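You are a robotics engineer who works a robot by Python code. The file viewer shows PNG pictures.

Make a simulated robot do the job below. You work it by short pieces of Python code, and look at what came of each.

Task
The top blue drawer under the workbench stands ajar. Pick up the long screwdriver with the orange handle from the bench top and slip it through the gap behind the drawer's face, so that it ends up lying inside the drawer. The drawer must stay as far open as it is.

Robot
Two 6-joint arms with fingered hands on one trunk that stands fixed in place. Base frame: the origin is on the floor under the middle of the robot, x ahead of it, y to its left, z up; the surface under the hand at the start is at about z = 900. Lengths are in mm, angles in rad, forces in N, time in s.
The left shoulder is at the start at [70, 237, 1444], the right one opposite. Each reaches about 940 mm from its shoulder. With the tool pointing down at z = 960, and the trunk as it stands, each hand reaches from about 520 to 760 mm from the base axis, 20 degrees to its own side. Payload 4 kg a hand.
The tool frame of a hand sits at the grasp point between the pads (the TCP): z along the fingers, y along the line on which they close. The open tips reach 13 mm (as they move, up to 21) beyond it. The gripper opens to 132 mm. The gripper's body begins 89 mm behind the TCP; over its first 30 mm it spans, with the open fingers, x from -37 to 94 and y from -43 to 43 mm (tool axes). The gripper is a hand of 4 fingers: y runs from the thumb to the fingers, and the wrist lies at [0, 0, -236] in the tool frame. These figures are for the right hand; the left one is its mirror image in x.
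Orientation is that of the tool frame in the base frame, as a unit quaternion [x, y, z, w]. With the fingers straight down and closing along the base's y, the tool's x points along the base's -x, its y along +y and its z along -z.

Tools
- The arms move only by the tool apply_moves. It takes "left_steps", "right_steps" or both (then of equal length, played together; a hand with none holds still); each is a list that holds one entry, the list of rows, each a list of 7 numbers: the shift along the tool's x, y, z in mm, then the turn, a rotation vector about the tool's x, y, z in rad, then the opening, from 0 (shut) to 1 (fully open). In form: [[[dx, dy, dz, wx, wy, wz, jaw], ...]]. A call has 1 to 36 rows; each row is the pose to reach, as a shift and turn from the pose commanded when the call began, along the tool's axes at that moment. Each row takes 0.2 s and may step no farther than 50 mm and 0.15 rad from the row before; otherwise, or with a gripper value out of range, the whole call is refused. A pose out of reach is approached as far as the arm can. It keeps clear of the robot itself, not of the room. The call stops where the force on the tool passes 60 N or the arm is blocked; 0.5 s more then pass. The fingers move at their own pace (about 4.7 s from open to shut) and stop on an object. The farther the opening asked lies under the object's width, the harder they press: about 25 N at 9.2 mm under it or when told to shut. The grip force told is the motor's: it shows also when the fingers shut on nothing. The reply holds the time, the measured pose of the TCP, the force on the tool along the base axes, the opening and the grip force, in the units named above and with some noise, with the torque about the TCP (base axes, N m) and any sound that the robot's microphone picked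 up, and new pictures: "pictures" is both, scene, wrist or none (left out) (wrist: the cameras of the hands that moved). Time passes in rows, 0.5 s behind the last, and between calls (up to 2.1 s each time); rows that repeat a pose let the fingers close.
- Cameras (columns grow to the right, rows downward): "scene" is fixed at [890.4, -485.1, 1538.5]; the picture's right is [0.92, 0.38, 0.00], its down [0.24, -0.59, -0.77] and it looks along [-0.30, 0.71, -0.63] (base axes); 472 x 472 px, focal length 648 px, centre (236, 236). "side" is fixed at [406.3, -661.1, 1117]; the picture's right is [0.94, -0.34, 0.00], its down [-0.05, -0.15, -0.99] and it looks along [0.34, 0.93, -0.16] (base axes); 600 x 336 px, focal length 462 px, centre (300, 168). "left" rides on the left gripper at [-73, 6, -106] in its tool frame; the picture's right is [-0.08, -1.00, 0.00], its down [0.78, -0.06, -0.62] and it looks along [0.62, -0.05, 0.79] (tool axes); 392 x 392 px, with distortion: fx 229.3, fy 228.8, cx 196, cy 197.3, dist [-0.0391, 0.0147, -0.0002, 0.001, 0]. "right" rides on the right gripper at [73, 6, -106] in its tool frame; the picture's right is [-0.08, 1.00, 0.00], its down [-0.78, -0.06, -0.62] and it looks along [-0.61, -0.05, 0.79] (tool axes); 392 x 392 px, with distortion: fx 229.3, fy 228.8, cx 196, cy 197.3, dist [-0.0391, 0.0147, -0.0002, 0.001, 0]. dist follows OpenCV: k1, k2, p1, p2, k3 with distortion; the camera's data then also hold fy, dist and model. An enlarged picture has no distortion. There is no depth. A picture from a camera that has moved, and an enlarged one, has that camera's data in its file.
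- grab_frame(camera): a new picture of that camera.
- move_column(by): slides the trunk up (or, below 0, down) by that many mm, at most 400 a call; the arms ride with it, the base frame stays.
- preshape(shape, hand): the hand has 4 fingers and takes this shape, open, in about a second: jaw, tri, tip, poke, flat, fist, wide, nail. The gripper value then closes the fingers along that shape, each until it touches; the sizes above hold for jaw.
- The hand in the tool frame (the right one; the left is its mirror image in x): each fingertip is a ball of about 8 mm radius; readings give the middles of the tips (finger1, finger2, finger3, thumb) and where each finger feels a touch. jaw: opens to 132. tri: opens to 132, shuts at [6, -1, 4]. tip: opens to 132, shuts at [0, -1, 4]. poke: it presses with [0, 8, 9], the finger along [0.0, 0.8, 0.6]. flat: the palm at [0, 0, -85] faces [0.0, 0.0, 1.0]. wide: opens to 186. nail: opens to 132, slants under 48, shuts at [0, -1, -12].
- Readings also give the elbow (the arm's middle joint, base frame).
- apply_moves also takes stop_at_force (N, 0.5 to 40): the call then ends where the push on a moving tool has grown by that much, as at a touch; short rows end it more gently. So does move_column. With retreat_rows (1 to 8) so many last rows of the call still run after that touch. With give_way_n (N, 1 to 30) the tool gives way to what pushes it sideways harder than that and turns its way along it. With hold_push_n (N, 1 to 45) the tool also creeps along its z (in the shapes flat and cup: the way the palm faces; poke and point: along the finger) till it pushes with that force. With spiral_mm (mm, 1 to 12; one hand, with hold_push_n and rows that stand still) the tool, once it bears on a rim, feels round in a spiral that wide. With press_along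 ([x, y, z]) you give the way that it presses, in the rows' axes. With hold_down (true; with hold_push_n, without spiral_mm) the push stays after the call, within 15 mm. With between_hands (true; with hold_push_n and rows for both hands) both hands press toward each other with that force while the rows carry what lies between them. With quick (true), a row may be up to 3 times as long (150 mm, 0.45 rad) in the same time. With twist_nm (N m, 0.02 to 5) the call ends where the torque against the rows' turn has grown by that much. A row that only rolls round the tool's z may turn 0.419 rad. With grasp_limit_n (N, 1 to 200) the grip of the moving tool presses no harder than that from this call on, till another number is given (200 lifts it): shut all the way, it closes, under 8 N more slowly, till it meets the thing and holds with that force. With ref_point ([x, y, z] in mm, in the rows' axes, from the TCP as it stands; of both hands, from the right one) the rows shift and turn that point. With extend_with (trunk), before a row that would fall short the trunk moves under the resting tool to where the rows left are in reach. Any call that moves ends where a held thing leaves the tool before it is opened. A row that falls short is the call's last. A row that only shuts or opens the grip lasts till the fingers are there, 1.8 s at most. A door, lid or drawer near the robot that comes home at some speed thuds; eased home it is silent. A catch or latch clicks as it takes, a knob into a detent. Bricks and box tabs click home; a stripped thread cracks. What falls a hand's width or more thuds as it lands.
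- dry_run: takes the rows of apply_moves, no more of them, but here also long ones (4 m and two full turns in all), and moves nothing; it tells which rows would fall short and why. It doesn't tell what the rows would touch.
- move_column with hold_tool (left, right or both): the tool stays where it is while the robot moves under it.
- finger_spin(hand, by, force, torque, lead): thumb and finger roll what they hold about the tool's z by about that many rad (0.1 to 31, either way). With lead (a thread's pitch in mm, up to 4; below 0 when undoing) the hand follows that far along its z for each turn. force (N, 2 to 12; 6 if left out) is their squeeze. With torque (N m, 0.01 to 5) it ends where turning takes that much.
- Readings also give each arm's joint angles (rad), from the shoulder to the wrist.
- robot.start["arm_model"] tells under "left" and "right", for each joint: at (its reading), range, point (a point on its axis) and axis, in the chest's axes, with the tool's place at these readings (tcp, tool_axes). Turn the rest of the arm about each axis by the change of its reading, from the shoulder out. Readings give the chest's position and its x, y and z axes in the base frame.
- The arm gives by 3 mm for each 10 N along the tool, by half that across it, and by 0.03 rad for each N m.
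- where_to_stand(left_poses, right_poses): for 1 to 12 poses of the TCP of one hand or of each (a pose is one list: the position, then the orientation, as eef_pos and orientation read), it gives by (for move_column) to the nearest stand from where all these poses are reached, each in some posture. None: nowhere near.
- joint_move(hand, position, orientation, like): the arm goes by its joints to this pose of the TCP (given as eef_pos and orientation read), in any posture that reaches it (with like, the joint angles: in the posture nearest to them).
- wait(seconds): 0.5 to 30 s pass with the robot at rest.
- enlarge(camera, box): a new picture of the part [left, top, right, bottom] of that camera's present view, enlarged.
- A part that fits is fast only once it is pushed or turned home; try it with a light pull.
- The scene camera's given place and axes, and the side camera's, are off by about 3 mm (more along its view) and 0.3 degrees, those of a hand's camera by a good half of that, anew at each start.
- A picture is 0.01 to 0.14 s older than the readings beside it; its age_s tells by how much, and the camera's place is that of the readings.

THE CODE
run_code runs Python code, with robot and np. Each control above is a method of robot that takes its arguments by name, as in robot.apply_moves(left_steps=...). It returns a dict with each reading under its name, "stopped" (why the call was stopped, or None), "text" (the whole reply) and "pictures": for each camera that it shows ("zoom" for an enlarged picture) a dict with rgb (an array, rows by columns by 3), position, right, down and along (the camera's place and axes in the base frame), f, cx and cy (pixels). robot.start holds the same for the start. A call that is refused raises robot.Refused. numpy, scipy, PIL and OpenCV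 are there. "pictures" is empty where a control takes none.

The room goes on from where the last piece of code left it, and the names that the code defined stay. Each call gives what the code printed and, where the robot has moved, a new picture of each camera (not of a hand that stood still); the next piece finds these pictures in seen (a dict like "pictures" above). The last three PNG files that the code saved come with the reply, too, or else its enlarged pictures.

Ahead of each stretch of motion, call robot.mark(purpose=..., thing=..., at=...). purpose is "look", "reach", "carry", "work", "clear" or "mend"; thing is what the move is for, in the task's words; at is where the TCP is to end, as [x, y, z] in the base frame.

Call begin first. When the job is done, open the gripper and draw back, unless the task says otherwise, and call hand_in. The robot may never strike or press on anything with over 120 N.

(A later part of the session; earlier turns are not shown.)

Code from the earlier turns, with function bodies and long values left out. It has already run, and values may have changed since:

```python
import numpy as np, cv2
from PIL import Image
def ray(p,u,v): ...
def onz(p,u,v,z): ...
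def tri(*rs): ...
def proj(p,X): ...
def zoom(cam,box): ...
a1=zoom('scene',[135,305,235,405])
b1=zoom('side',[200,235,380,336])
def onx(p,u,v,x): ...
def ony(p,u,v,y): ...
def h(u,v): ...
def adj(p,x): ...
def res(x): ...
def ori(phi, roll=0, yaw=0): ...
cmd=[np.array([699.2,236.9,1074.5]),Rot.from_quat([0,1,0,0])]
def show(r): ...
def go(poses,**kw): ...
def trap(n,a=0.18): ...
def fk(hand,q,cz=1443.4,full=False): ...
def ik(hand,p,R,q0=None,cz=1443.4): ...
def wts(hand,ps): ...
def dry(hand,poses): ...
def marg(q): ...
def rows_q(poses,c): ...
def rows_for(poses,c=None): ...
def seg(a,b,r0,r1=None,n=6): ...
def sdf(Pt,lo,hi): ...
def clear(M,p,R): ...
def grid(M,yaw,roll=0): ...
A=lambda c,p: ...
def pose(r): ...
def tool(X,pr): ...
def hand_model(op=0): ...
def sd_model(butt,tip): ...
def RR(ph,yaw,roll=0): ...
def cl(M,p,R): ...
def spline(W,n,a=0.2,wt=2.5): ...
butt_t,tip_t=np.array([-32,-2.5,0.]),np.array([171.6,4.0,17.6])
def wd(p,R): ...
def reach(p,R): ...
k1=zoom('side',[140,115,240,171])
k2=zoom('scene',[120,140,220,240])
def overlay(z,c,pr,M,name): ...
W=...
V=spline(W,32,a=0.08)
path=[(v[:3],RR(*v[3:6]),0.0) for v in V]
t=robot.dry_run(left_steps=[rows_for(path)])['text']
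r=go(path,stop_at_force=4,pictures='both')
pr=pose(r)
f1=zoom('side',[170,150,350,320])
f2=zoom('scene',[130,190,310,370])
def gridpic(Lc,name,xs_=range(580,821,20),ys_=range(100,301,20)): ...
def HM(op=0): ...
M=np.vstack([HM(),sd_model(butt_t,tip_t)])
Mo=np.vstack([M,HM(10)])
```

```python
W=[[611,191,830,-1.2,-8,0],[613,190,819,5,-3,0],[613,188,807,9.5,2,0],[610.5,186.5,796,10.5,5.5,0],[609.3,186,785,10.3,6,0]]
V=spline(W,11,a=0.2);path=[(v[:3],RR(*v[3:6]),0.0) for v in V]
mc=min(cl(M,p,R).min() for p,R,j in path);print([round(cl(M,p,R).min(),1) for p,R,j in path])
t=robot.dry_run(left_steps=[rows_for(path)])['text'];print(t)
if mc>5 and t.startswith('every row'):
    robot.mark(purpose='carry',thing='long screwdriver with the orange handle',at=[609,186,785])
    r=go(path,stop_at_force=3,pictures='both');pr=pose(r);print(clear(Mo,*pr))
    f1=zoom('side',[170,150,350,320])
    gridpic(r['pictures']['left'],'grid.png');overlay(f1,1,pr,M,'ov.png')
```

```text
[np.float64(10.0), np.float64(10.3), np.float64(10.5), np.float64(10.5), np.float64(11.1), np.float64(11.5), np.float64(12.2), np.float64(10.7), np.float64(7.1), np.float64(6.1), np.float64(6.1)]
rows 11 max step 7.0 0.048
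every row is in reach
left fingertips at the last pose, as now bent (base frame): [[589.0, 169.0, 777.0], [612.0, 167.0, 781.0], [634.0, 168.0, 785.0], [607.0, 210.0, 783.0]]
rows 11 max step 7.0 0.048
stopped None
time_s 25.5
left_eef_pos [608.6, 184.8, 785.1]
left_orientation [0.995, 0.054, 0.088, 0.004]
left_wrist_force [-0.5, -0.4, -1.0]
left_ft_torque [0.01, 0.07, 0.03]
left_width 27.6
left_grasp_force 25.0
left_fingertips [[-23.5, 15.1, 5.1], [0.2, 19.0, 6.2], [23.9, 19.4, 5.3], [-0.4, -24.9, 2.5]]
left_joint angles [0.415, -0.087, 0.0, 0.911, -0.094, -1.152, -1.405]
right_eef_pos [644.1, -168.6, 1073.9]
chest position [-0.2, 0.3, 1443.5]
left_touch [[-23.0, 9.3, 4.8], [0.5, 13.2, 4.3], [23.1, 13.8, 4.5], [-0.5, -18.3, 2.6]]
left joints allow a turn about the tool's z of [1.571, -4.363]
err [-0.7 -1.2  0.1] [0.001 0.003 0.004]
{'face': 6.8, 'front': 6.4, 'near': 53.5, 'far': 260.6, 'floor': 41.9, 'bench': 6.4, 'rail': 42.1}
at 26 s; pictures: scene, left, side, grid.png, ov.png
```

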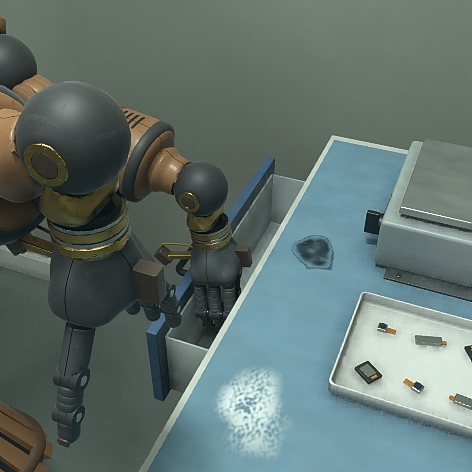

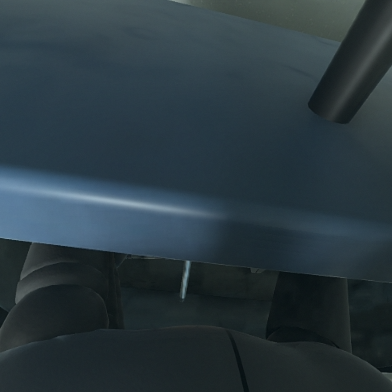

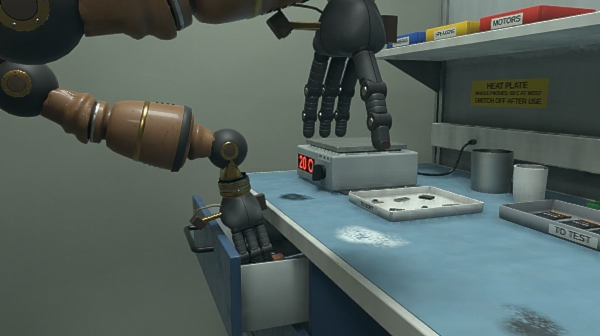

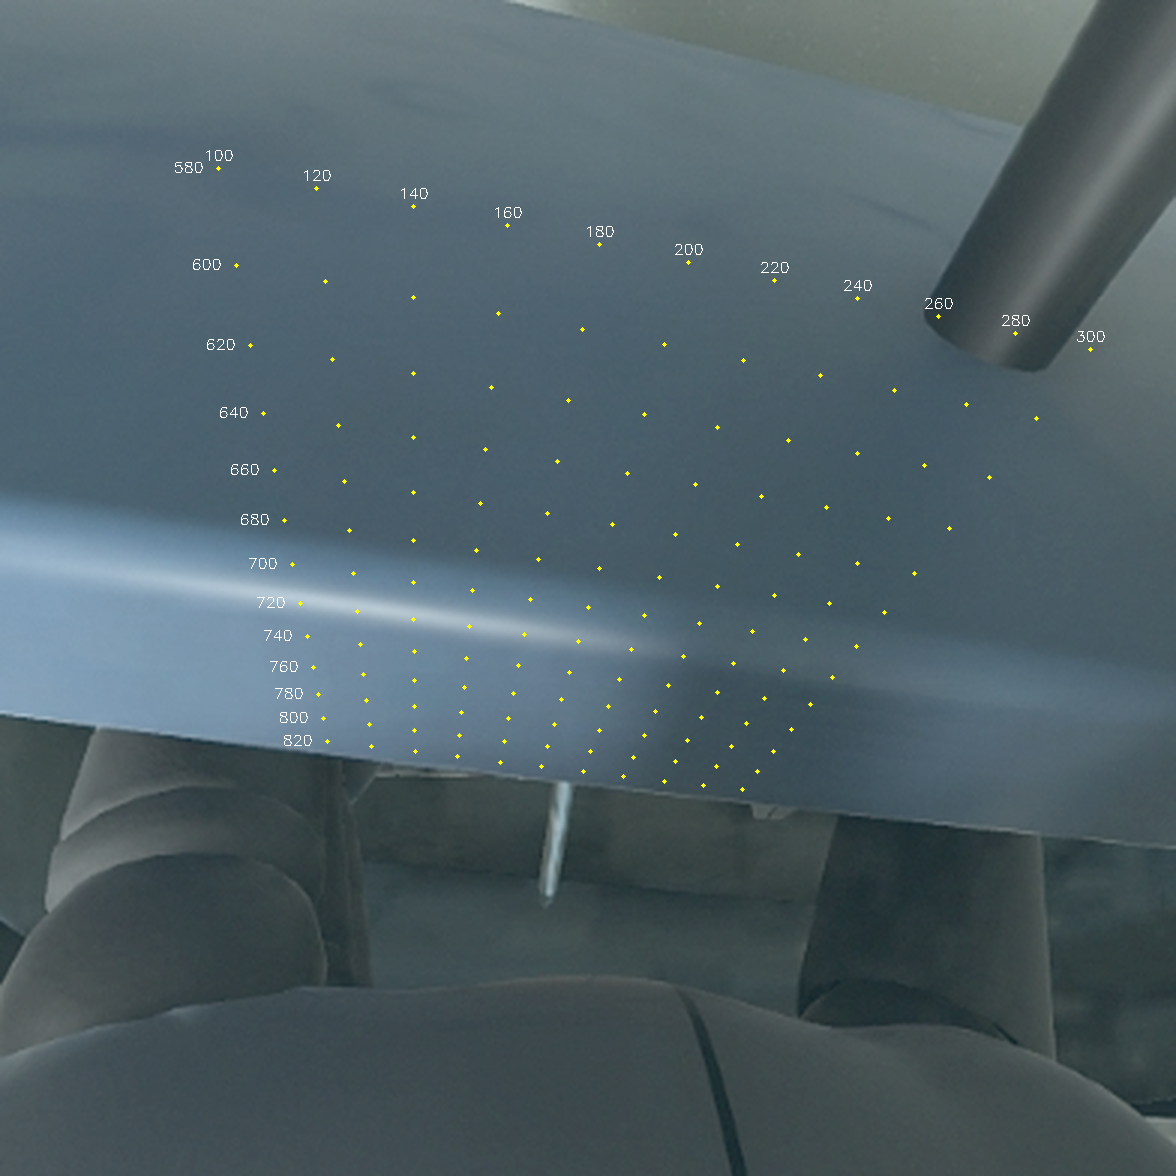

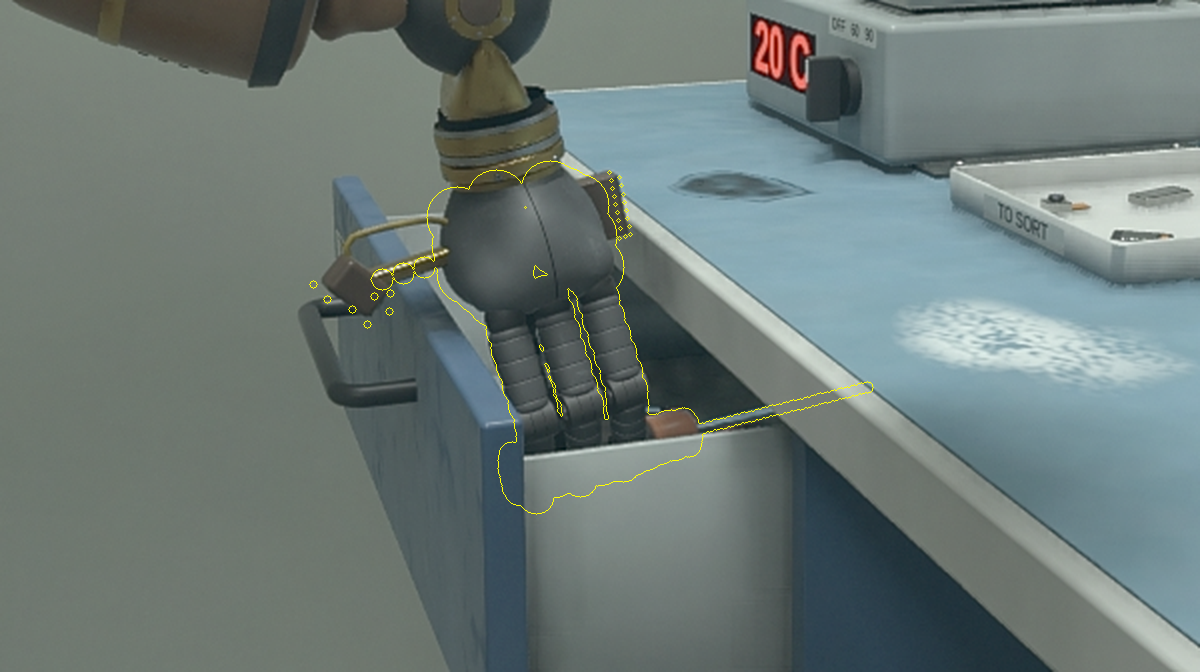

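```python
robot.mark(purpose='clear',thing='long screwdriver with the orange handle',at=[609,186,785])
r=go([(cmd[0],cmd[1],0.36)],pictures='both');print(r['text'])
Ho=HM(13)
W=[[609.3,186,785,10.3,6,0],[610,186,800,10.3,6,0],[606,188,850,8,6,0],[597,192,915,4,6,0],[580,200,1000,0,6,0]]
V=spline(W,14,a=0.3);out=[(v[:3],RR(*v[3:6]),float(np.interp(v[2],[900,990],[0.36,1.0]))) for v in V]
print([(int(p[2]),float(round(cl(Ho,p,R).min(),1)),float(wd(p,R)[0][5].round(2))) for p,R,j in out])
print(robot.dry_run(left_steps=[rows_for(out)])['text'])
```

```text
rows 1 max step 0.0 0.0
stopped None
time_s 26.7
left_eef_pos [608.3, 185.0, 785.3]
left_orientation [0.995, 0.053, 0.088, 0.005]
left_wrist_force [0.3, -0.6, -0.2]
left_ft_torque [0.01, -0.02, 0.03]
left_width 47.8
left_grasp_force 0.1
left_fingertips [[-22.5, 31.0, 5.1], [-0.2, 32.0, 5.4], [22.3, 31.1, 5.6], [-0.1, -32.9, 2.6]]
left_joint angles [0.414, -0.087, 0.0, 0.915, -0.094, -1.152, -1.405]
right_eef_pos [644.1, -168.7, 1073.9]
chest position [-0.2, 0.3, 1443.5]
left_mean force [0.02, 0.26, -0.34]
right_mean force [0.17, 0.28, -0.05]
left joints allow a turn about the tool's z of [1.571, -4.363]
err [-1.  -1.   0.3] [-0.001  0.003  0.002]
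time_s: 26.7
left_eef_pos: [608.3, 185.0, 785.3]
left_orientation: [0.995, 0.053, 0.088, 0.005]
left_wrist_force: [0.3, -0.6, -0.2]
left_mean force: [0.02, 0.26, -0.34]
left_ft_torque: [0.01, -0.02, 0.03]
left_width: 47.8
left_grasp_force: 0.1
left_shape: jaw
left_fingertips: [[-22.5, 31.0, 5.1], [-0.2, 32.0, 5.4], [22.3, 31.1, 5.6], [-0.1, -32.9, 2.6]]
left_joint angles: [0.414, -0.087, 0.0, 0.915, -0.094, -1.152, -1.405]
left_elbow: [244.1, 205.0, 1132.0]
right_eef_pos: [644.1, -168.7, 1073.9]
right_orientation: [0.0, 1.0, 0.0, 0.0]
right_wrist_force: [0.7, 0.0, -0.1]
right_mean force: [0.17, 0.28, -0.05]
right_ft_torque: [0.02, 0.01, -0.03]
right_width: 131.9
right_grasp_force: 0.0
right_shape: jaw
right_fingertips: [[23.1, 75.0, 5.1], [0.2, 73.6, 4.3], [-23.3, 74.2, 5.5], [0.0, -75.0, 3.6]]
right_joint angles: [0.7, -0.143, 0.0, 1.307, -0.12, -2.011, -1.529]
right_elbow: [325.4, -186.5, 1190.7]
left joints allow a turn about the tool's z of: [1.571, -4.363]
trunk travel left (down, up): [-927.0, 13.0]
chest position: [-0.2, 0.3, 1443.5]
chest axes: [[1.0, -0.0001, -0.0004], [0.0001, 1.0, 0.0], [0.0004, 0.0, 1.0]]
[(787, 5.9, -1.16), (795, 9.0, -1.19), (808, 11.8, -1.24), (827, 9.6, -1.31), (849, 9.2, -1.4), (871, 11.2, -1.49), (893, 14.5, -1.58), (915, 21.0, -1.66), (936, 36.9, -1.74), (958, 56.3, -1.82), (976, 73.6, -1.88), (989, 86.1, -1.93), (997, 93.8, -1.95), (999, 96.3, -1.96)]
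rows 14 max step 22.2 0.025
every row is in reach
left fingertips at the last pose, as now bent (base frame): [[560.0, 167.0, 995.0], [583.0, 168.0, 995.0], [606.0, 171.0, 995.0], [576.0, 233.0, 997.0]]
at 27 s; pictures: scene, left, side
```

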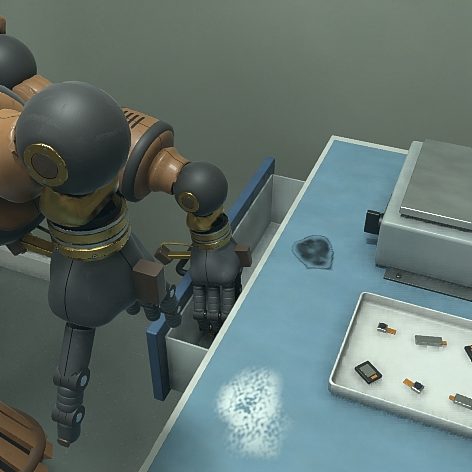

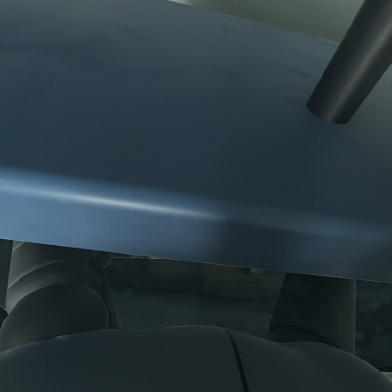

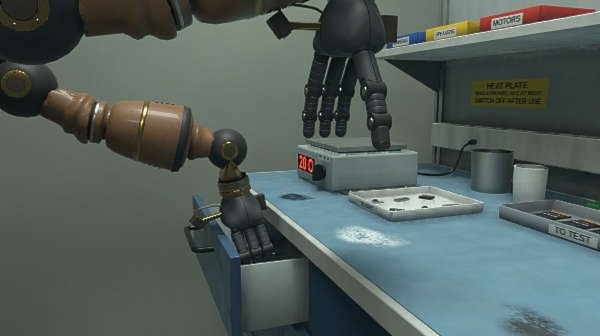

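```python
W=[[609.3,186,785,10.3,6,0],[610,186,800,10.3,6,0],[607.5,188,850,8,6,0],[599,191,915,4,6,0],[560,195,980,1,5,0]]
V=spline(W,15,a=0.3);out=[(v[:3],RR(*v[3:6]),float(np.interp(v[2],[900,975],[0.36,0.8]))) for v in V]
mc=min(cl(Ho,p,R).min() for p,R,j in out);t=robot.dry_run(left_steps=[rows_for(out)])['text'];print(mc,t)
if mc>5 and t.startswith('every row'):
    robot.mark(purpose='clear',thing='top blue drawer',at=[560,195,980])
    r=go(out,pictures='both')
    n1=zoom('scene',[135,305,235,405]);n2=zoom('side',[200,235,380,336]);n3=zoom('left',[90,70,330,230])
    Image.fromarray(np.hstack([a1['rgb'],n1['rgb']])).save('cmp1.png')
    Image.fromarray(np.vstack([b1['rgb'],n2['rgb']])).save('cmp2.png')
    gridpic(n3,'grid.png',range(580,781,20),range(100,341,20))
    gr=lambda z:cv2.cvtColor(z['rgb'][:,:200],cv2.COLOR_RGB2GRAY).astype(np.float32)
    print('drawer shift px',cv2.phaseCorrelate(gr(b1),gr(n2),cv2.createHanningWindow((200,336),cv2.CV_32F)))
```

```text
rows 15 max step 19.8 0.022
5.975737959099206 every row is in reach
left fingertips at the last pose, as now bent (base frame): [[539.0, 162.0, 975.0], [562.0, 163.0, 975.0], [585.0, 166.0, 976.0], [557.0, 228.0, 977.0]]
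rows 15 max step 19.8 0.022
stopped None
time_s 30.6
left_eef_pos [560.8, 195.9, 980.8]
left_orientation [0.999, 0.042, 0.007, -0.001]
left_wrist_force [0.4, 0.8, 0.5]
left_ft_torque [-0.02, 0.01, 0.01]
left_width 106.0
left_grasp_force 0.2
left_fingertips [[-22.9, 59.4, 6.0], [-0.2, 61.6, 4.5], [23.5, 61.2, 5.6], [-0.1, -62.1, 3.8]]
left_joint angles [0.367, -0.11, 0.0, 1.576, -0.112, -1.927, -1.485]
right_eef_pos [644.0, -168.8, 1073.9]
chest position [-0.3, 0.2, 1443.5]
left joints allow a turn about the tool's z of [1.396, -4.363]
err [0.8 0.9 0.8] [ 0.003  0.004 -0.003]
drawer shift px ((-0.1304111598888511, 0.20130286636441497), 0.7280683317184449)
at 31 s; pictures: scene, left, side, cmp1.png, cmp2.png, grid.png
```

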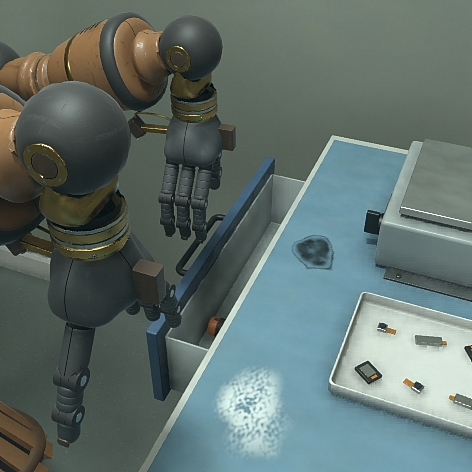

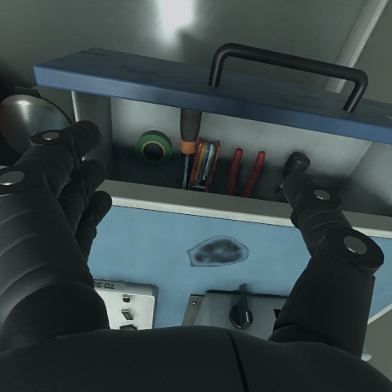

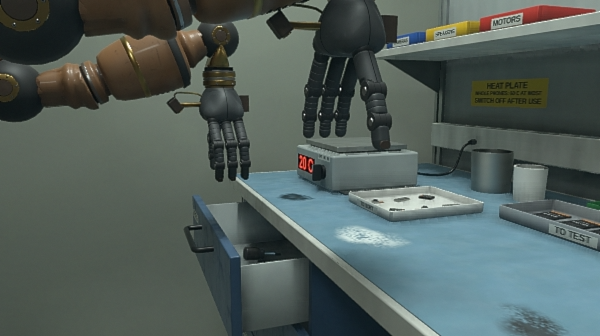

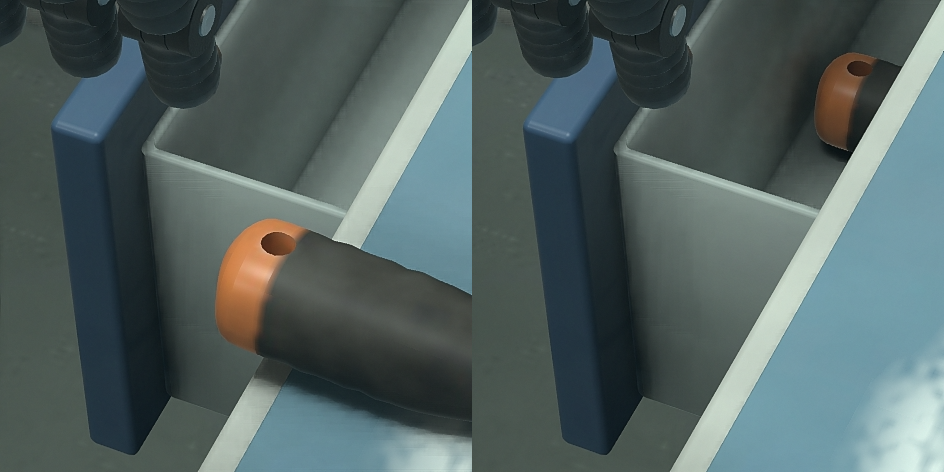

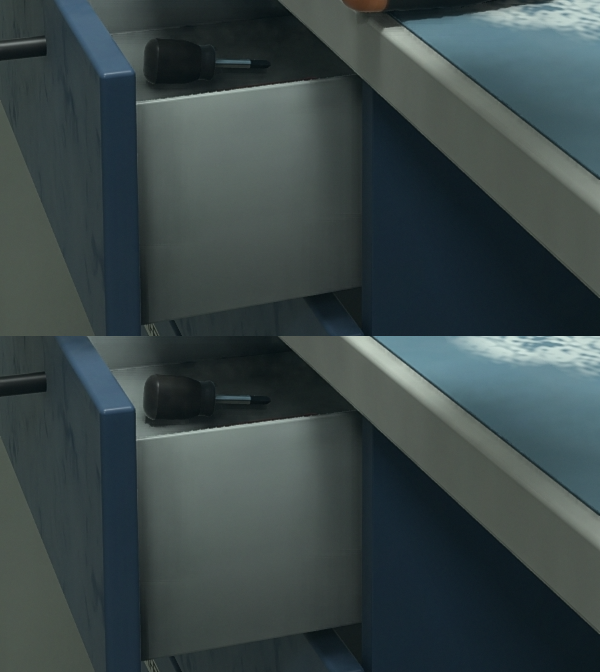

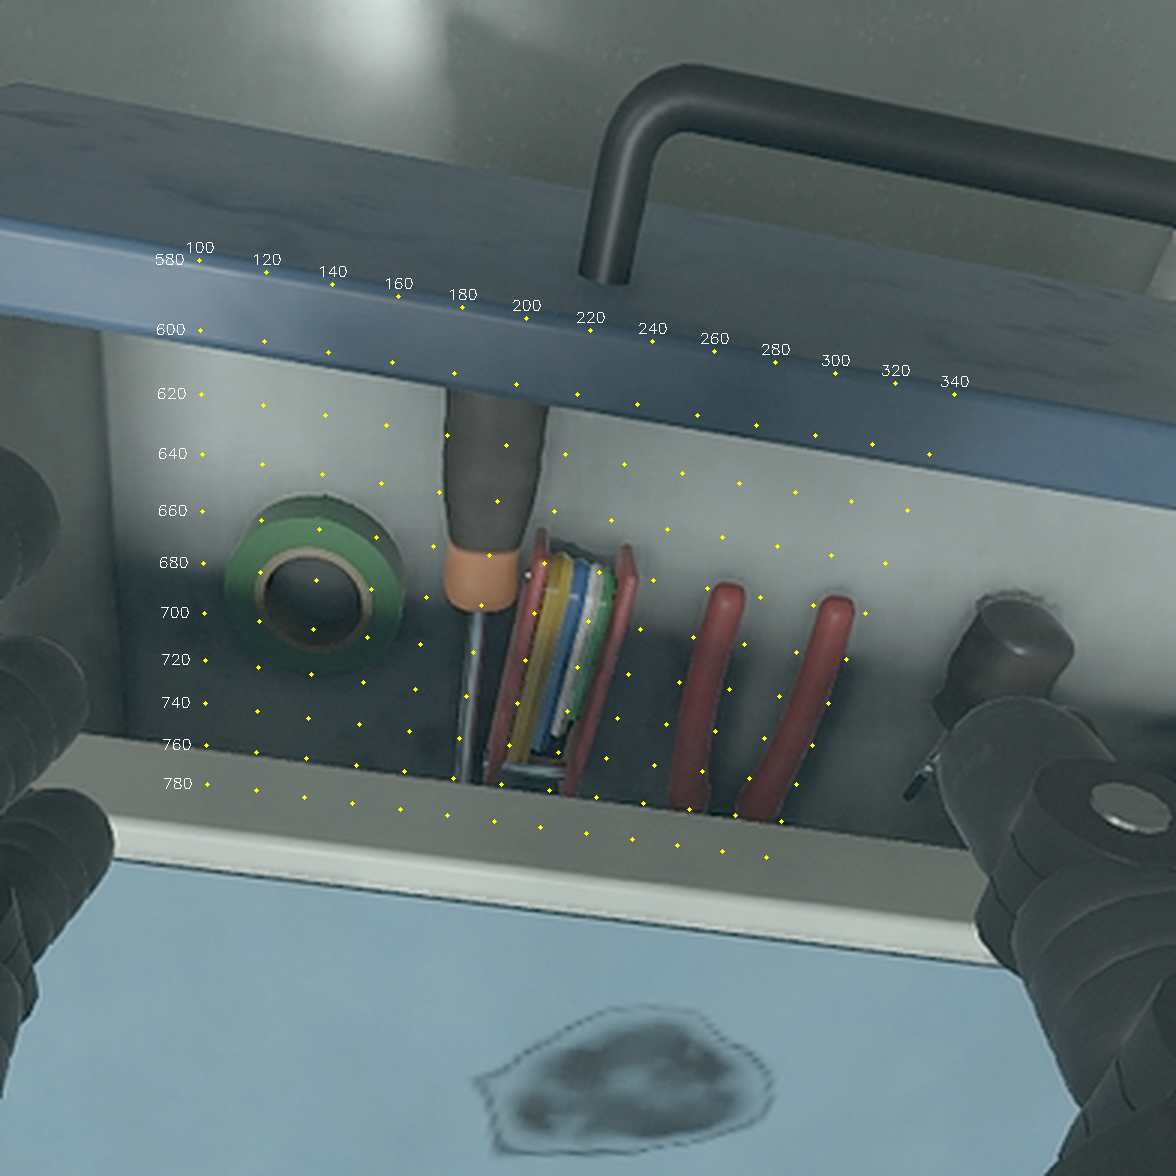

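Request:
hand_in()

```text
Handed in.
```

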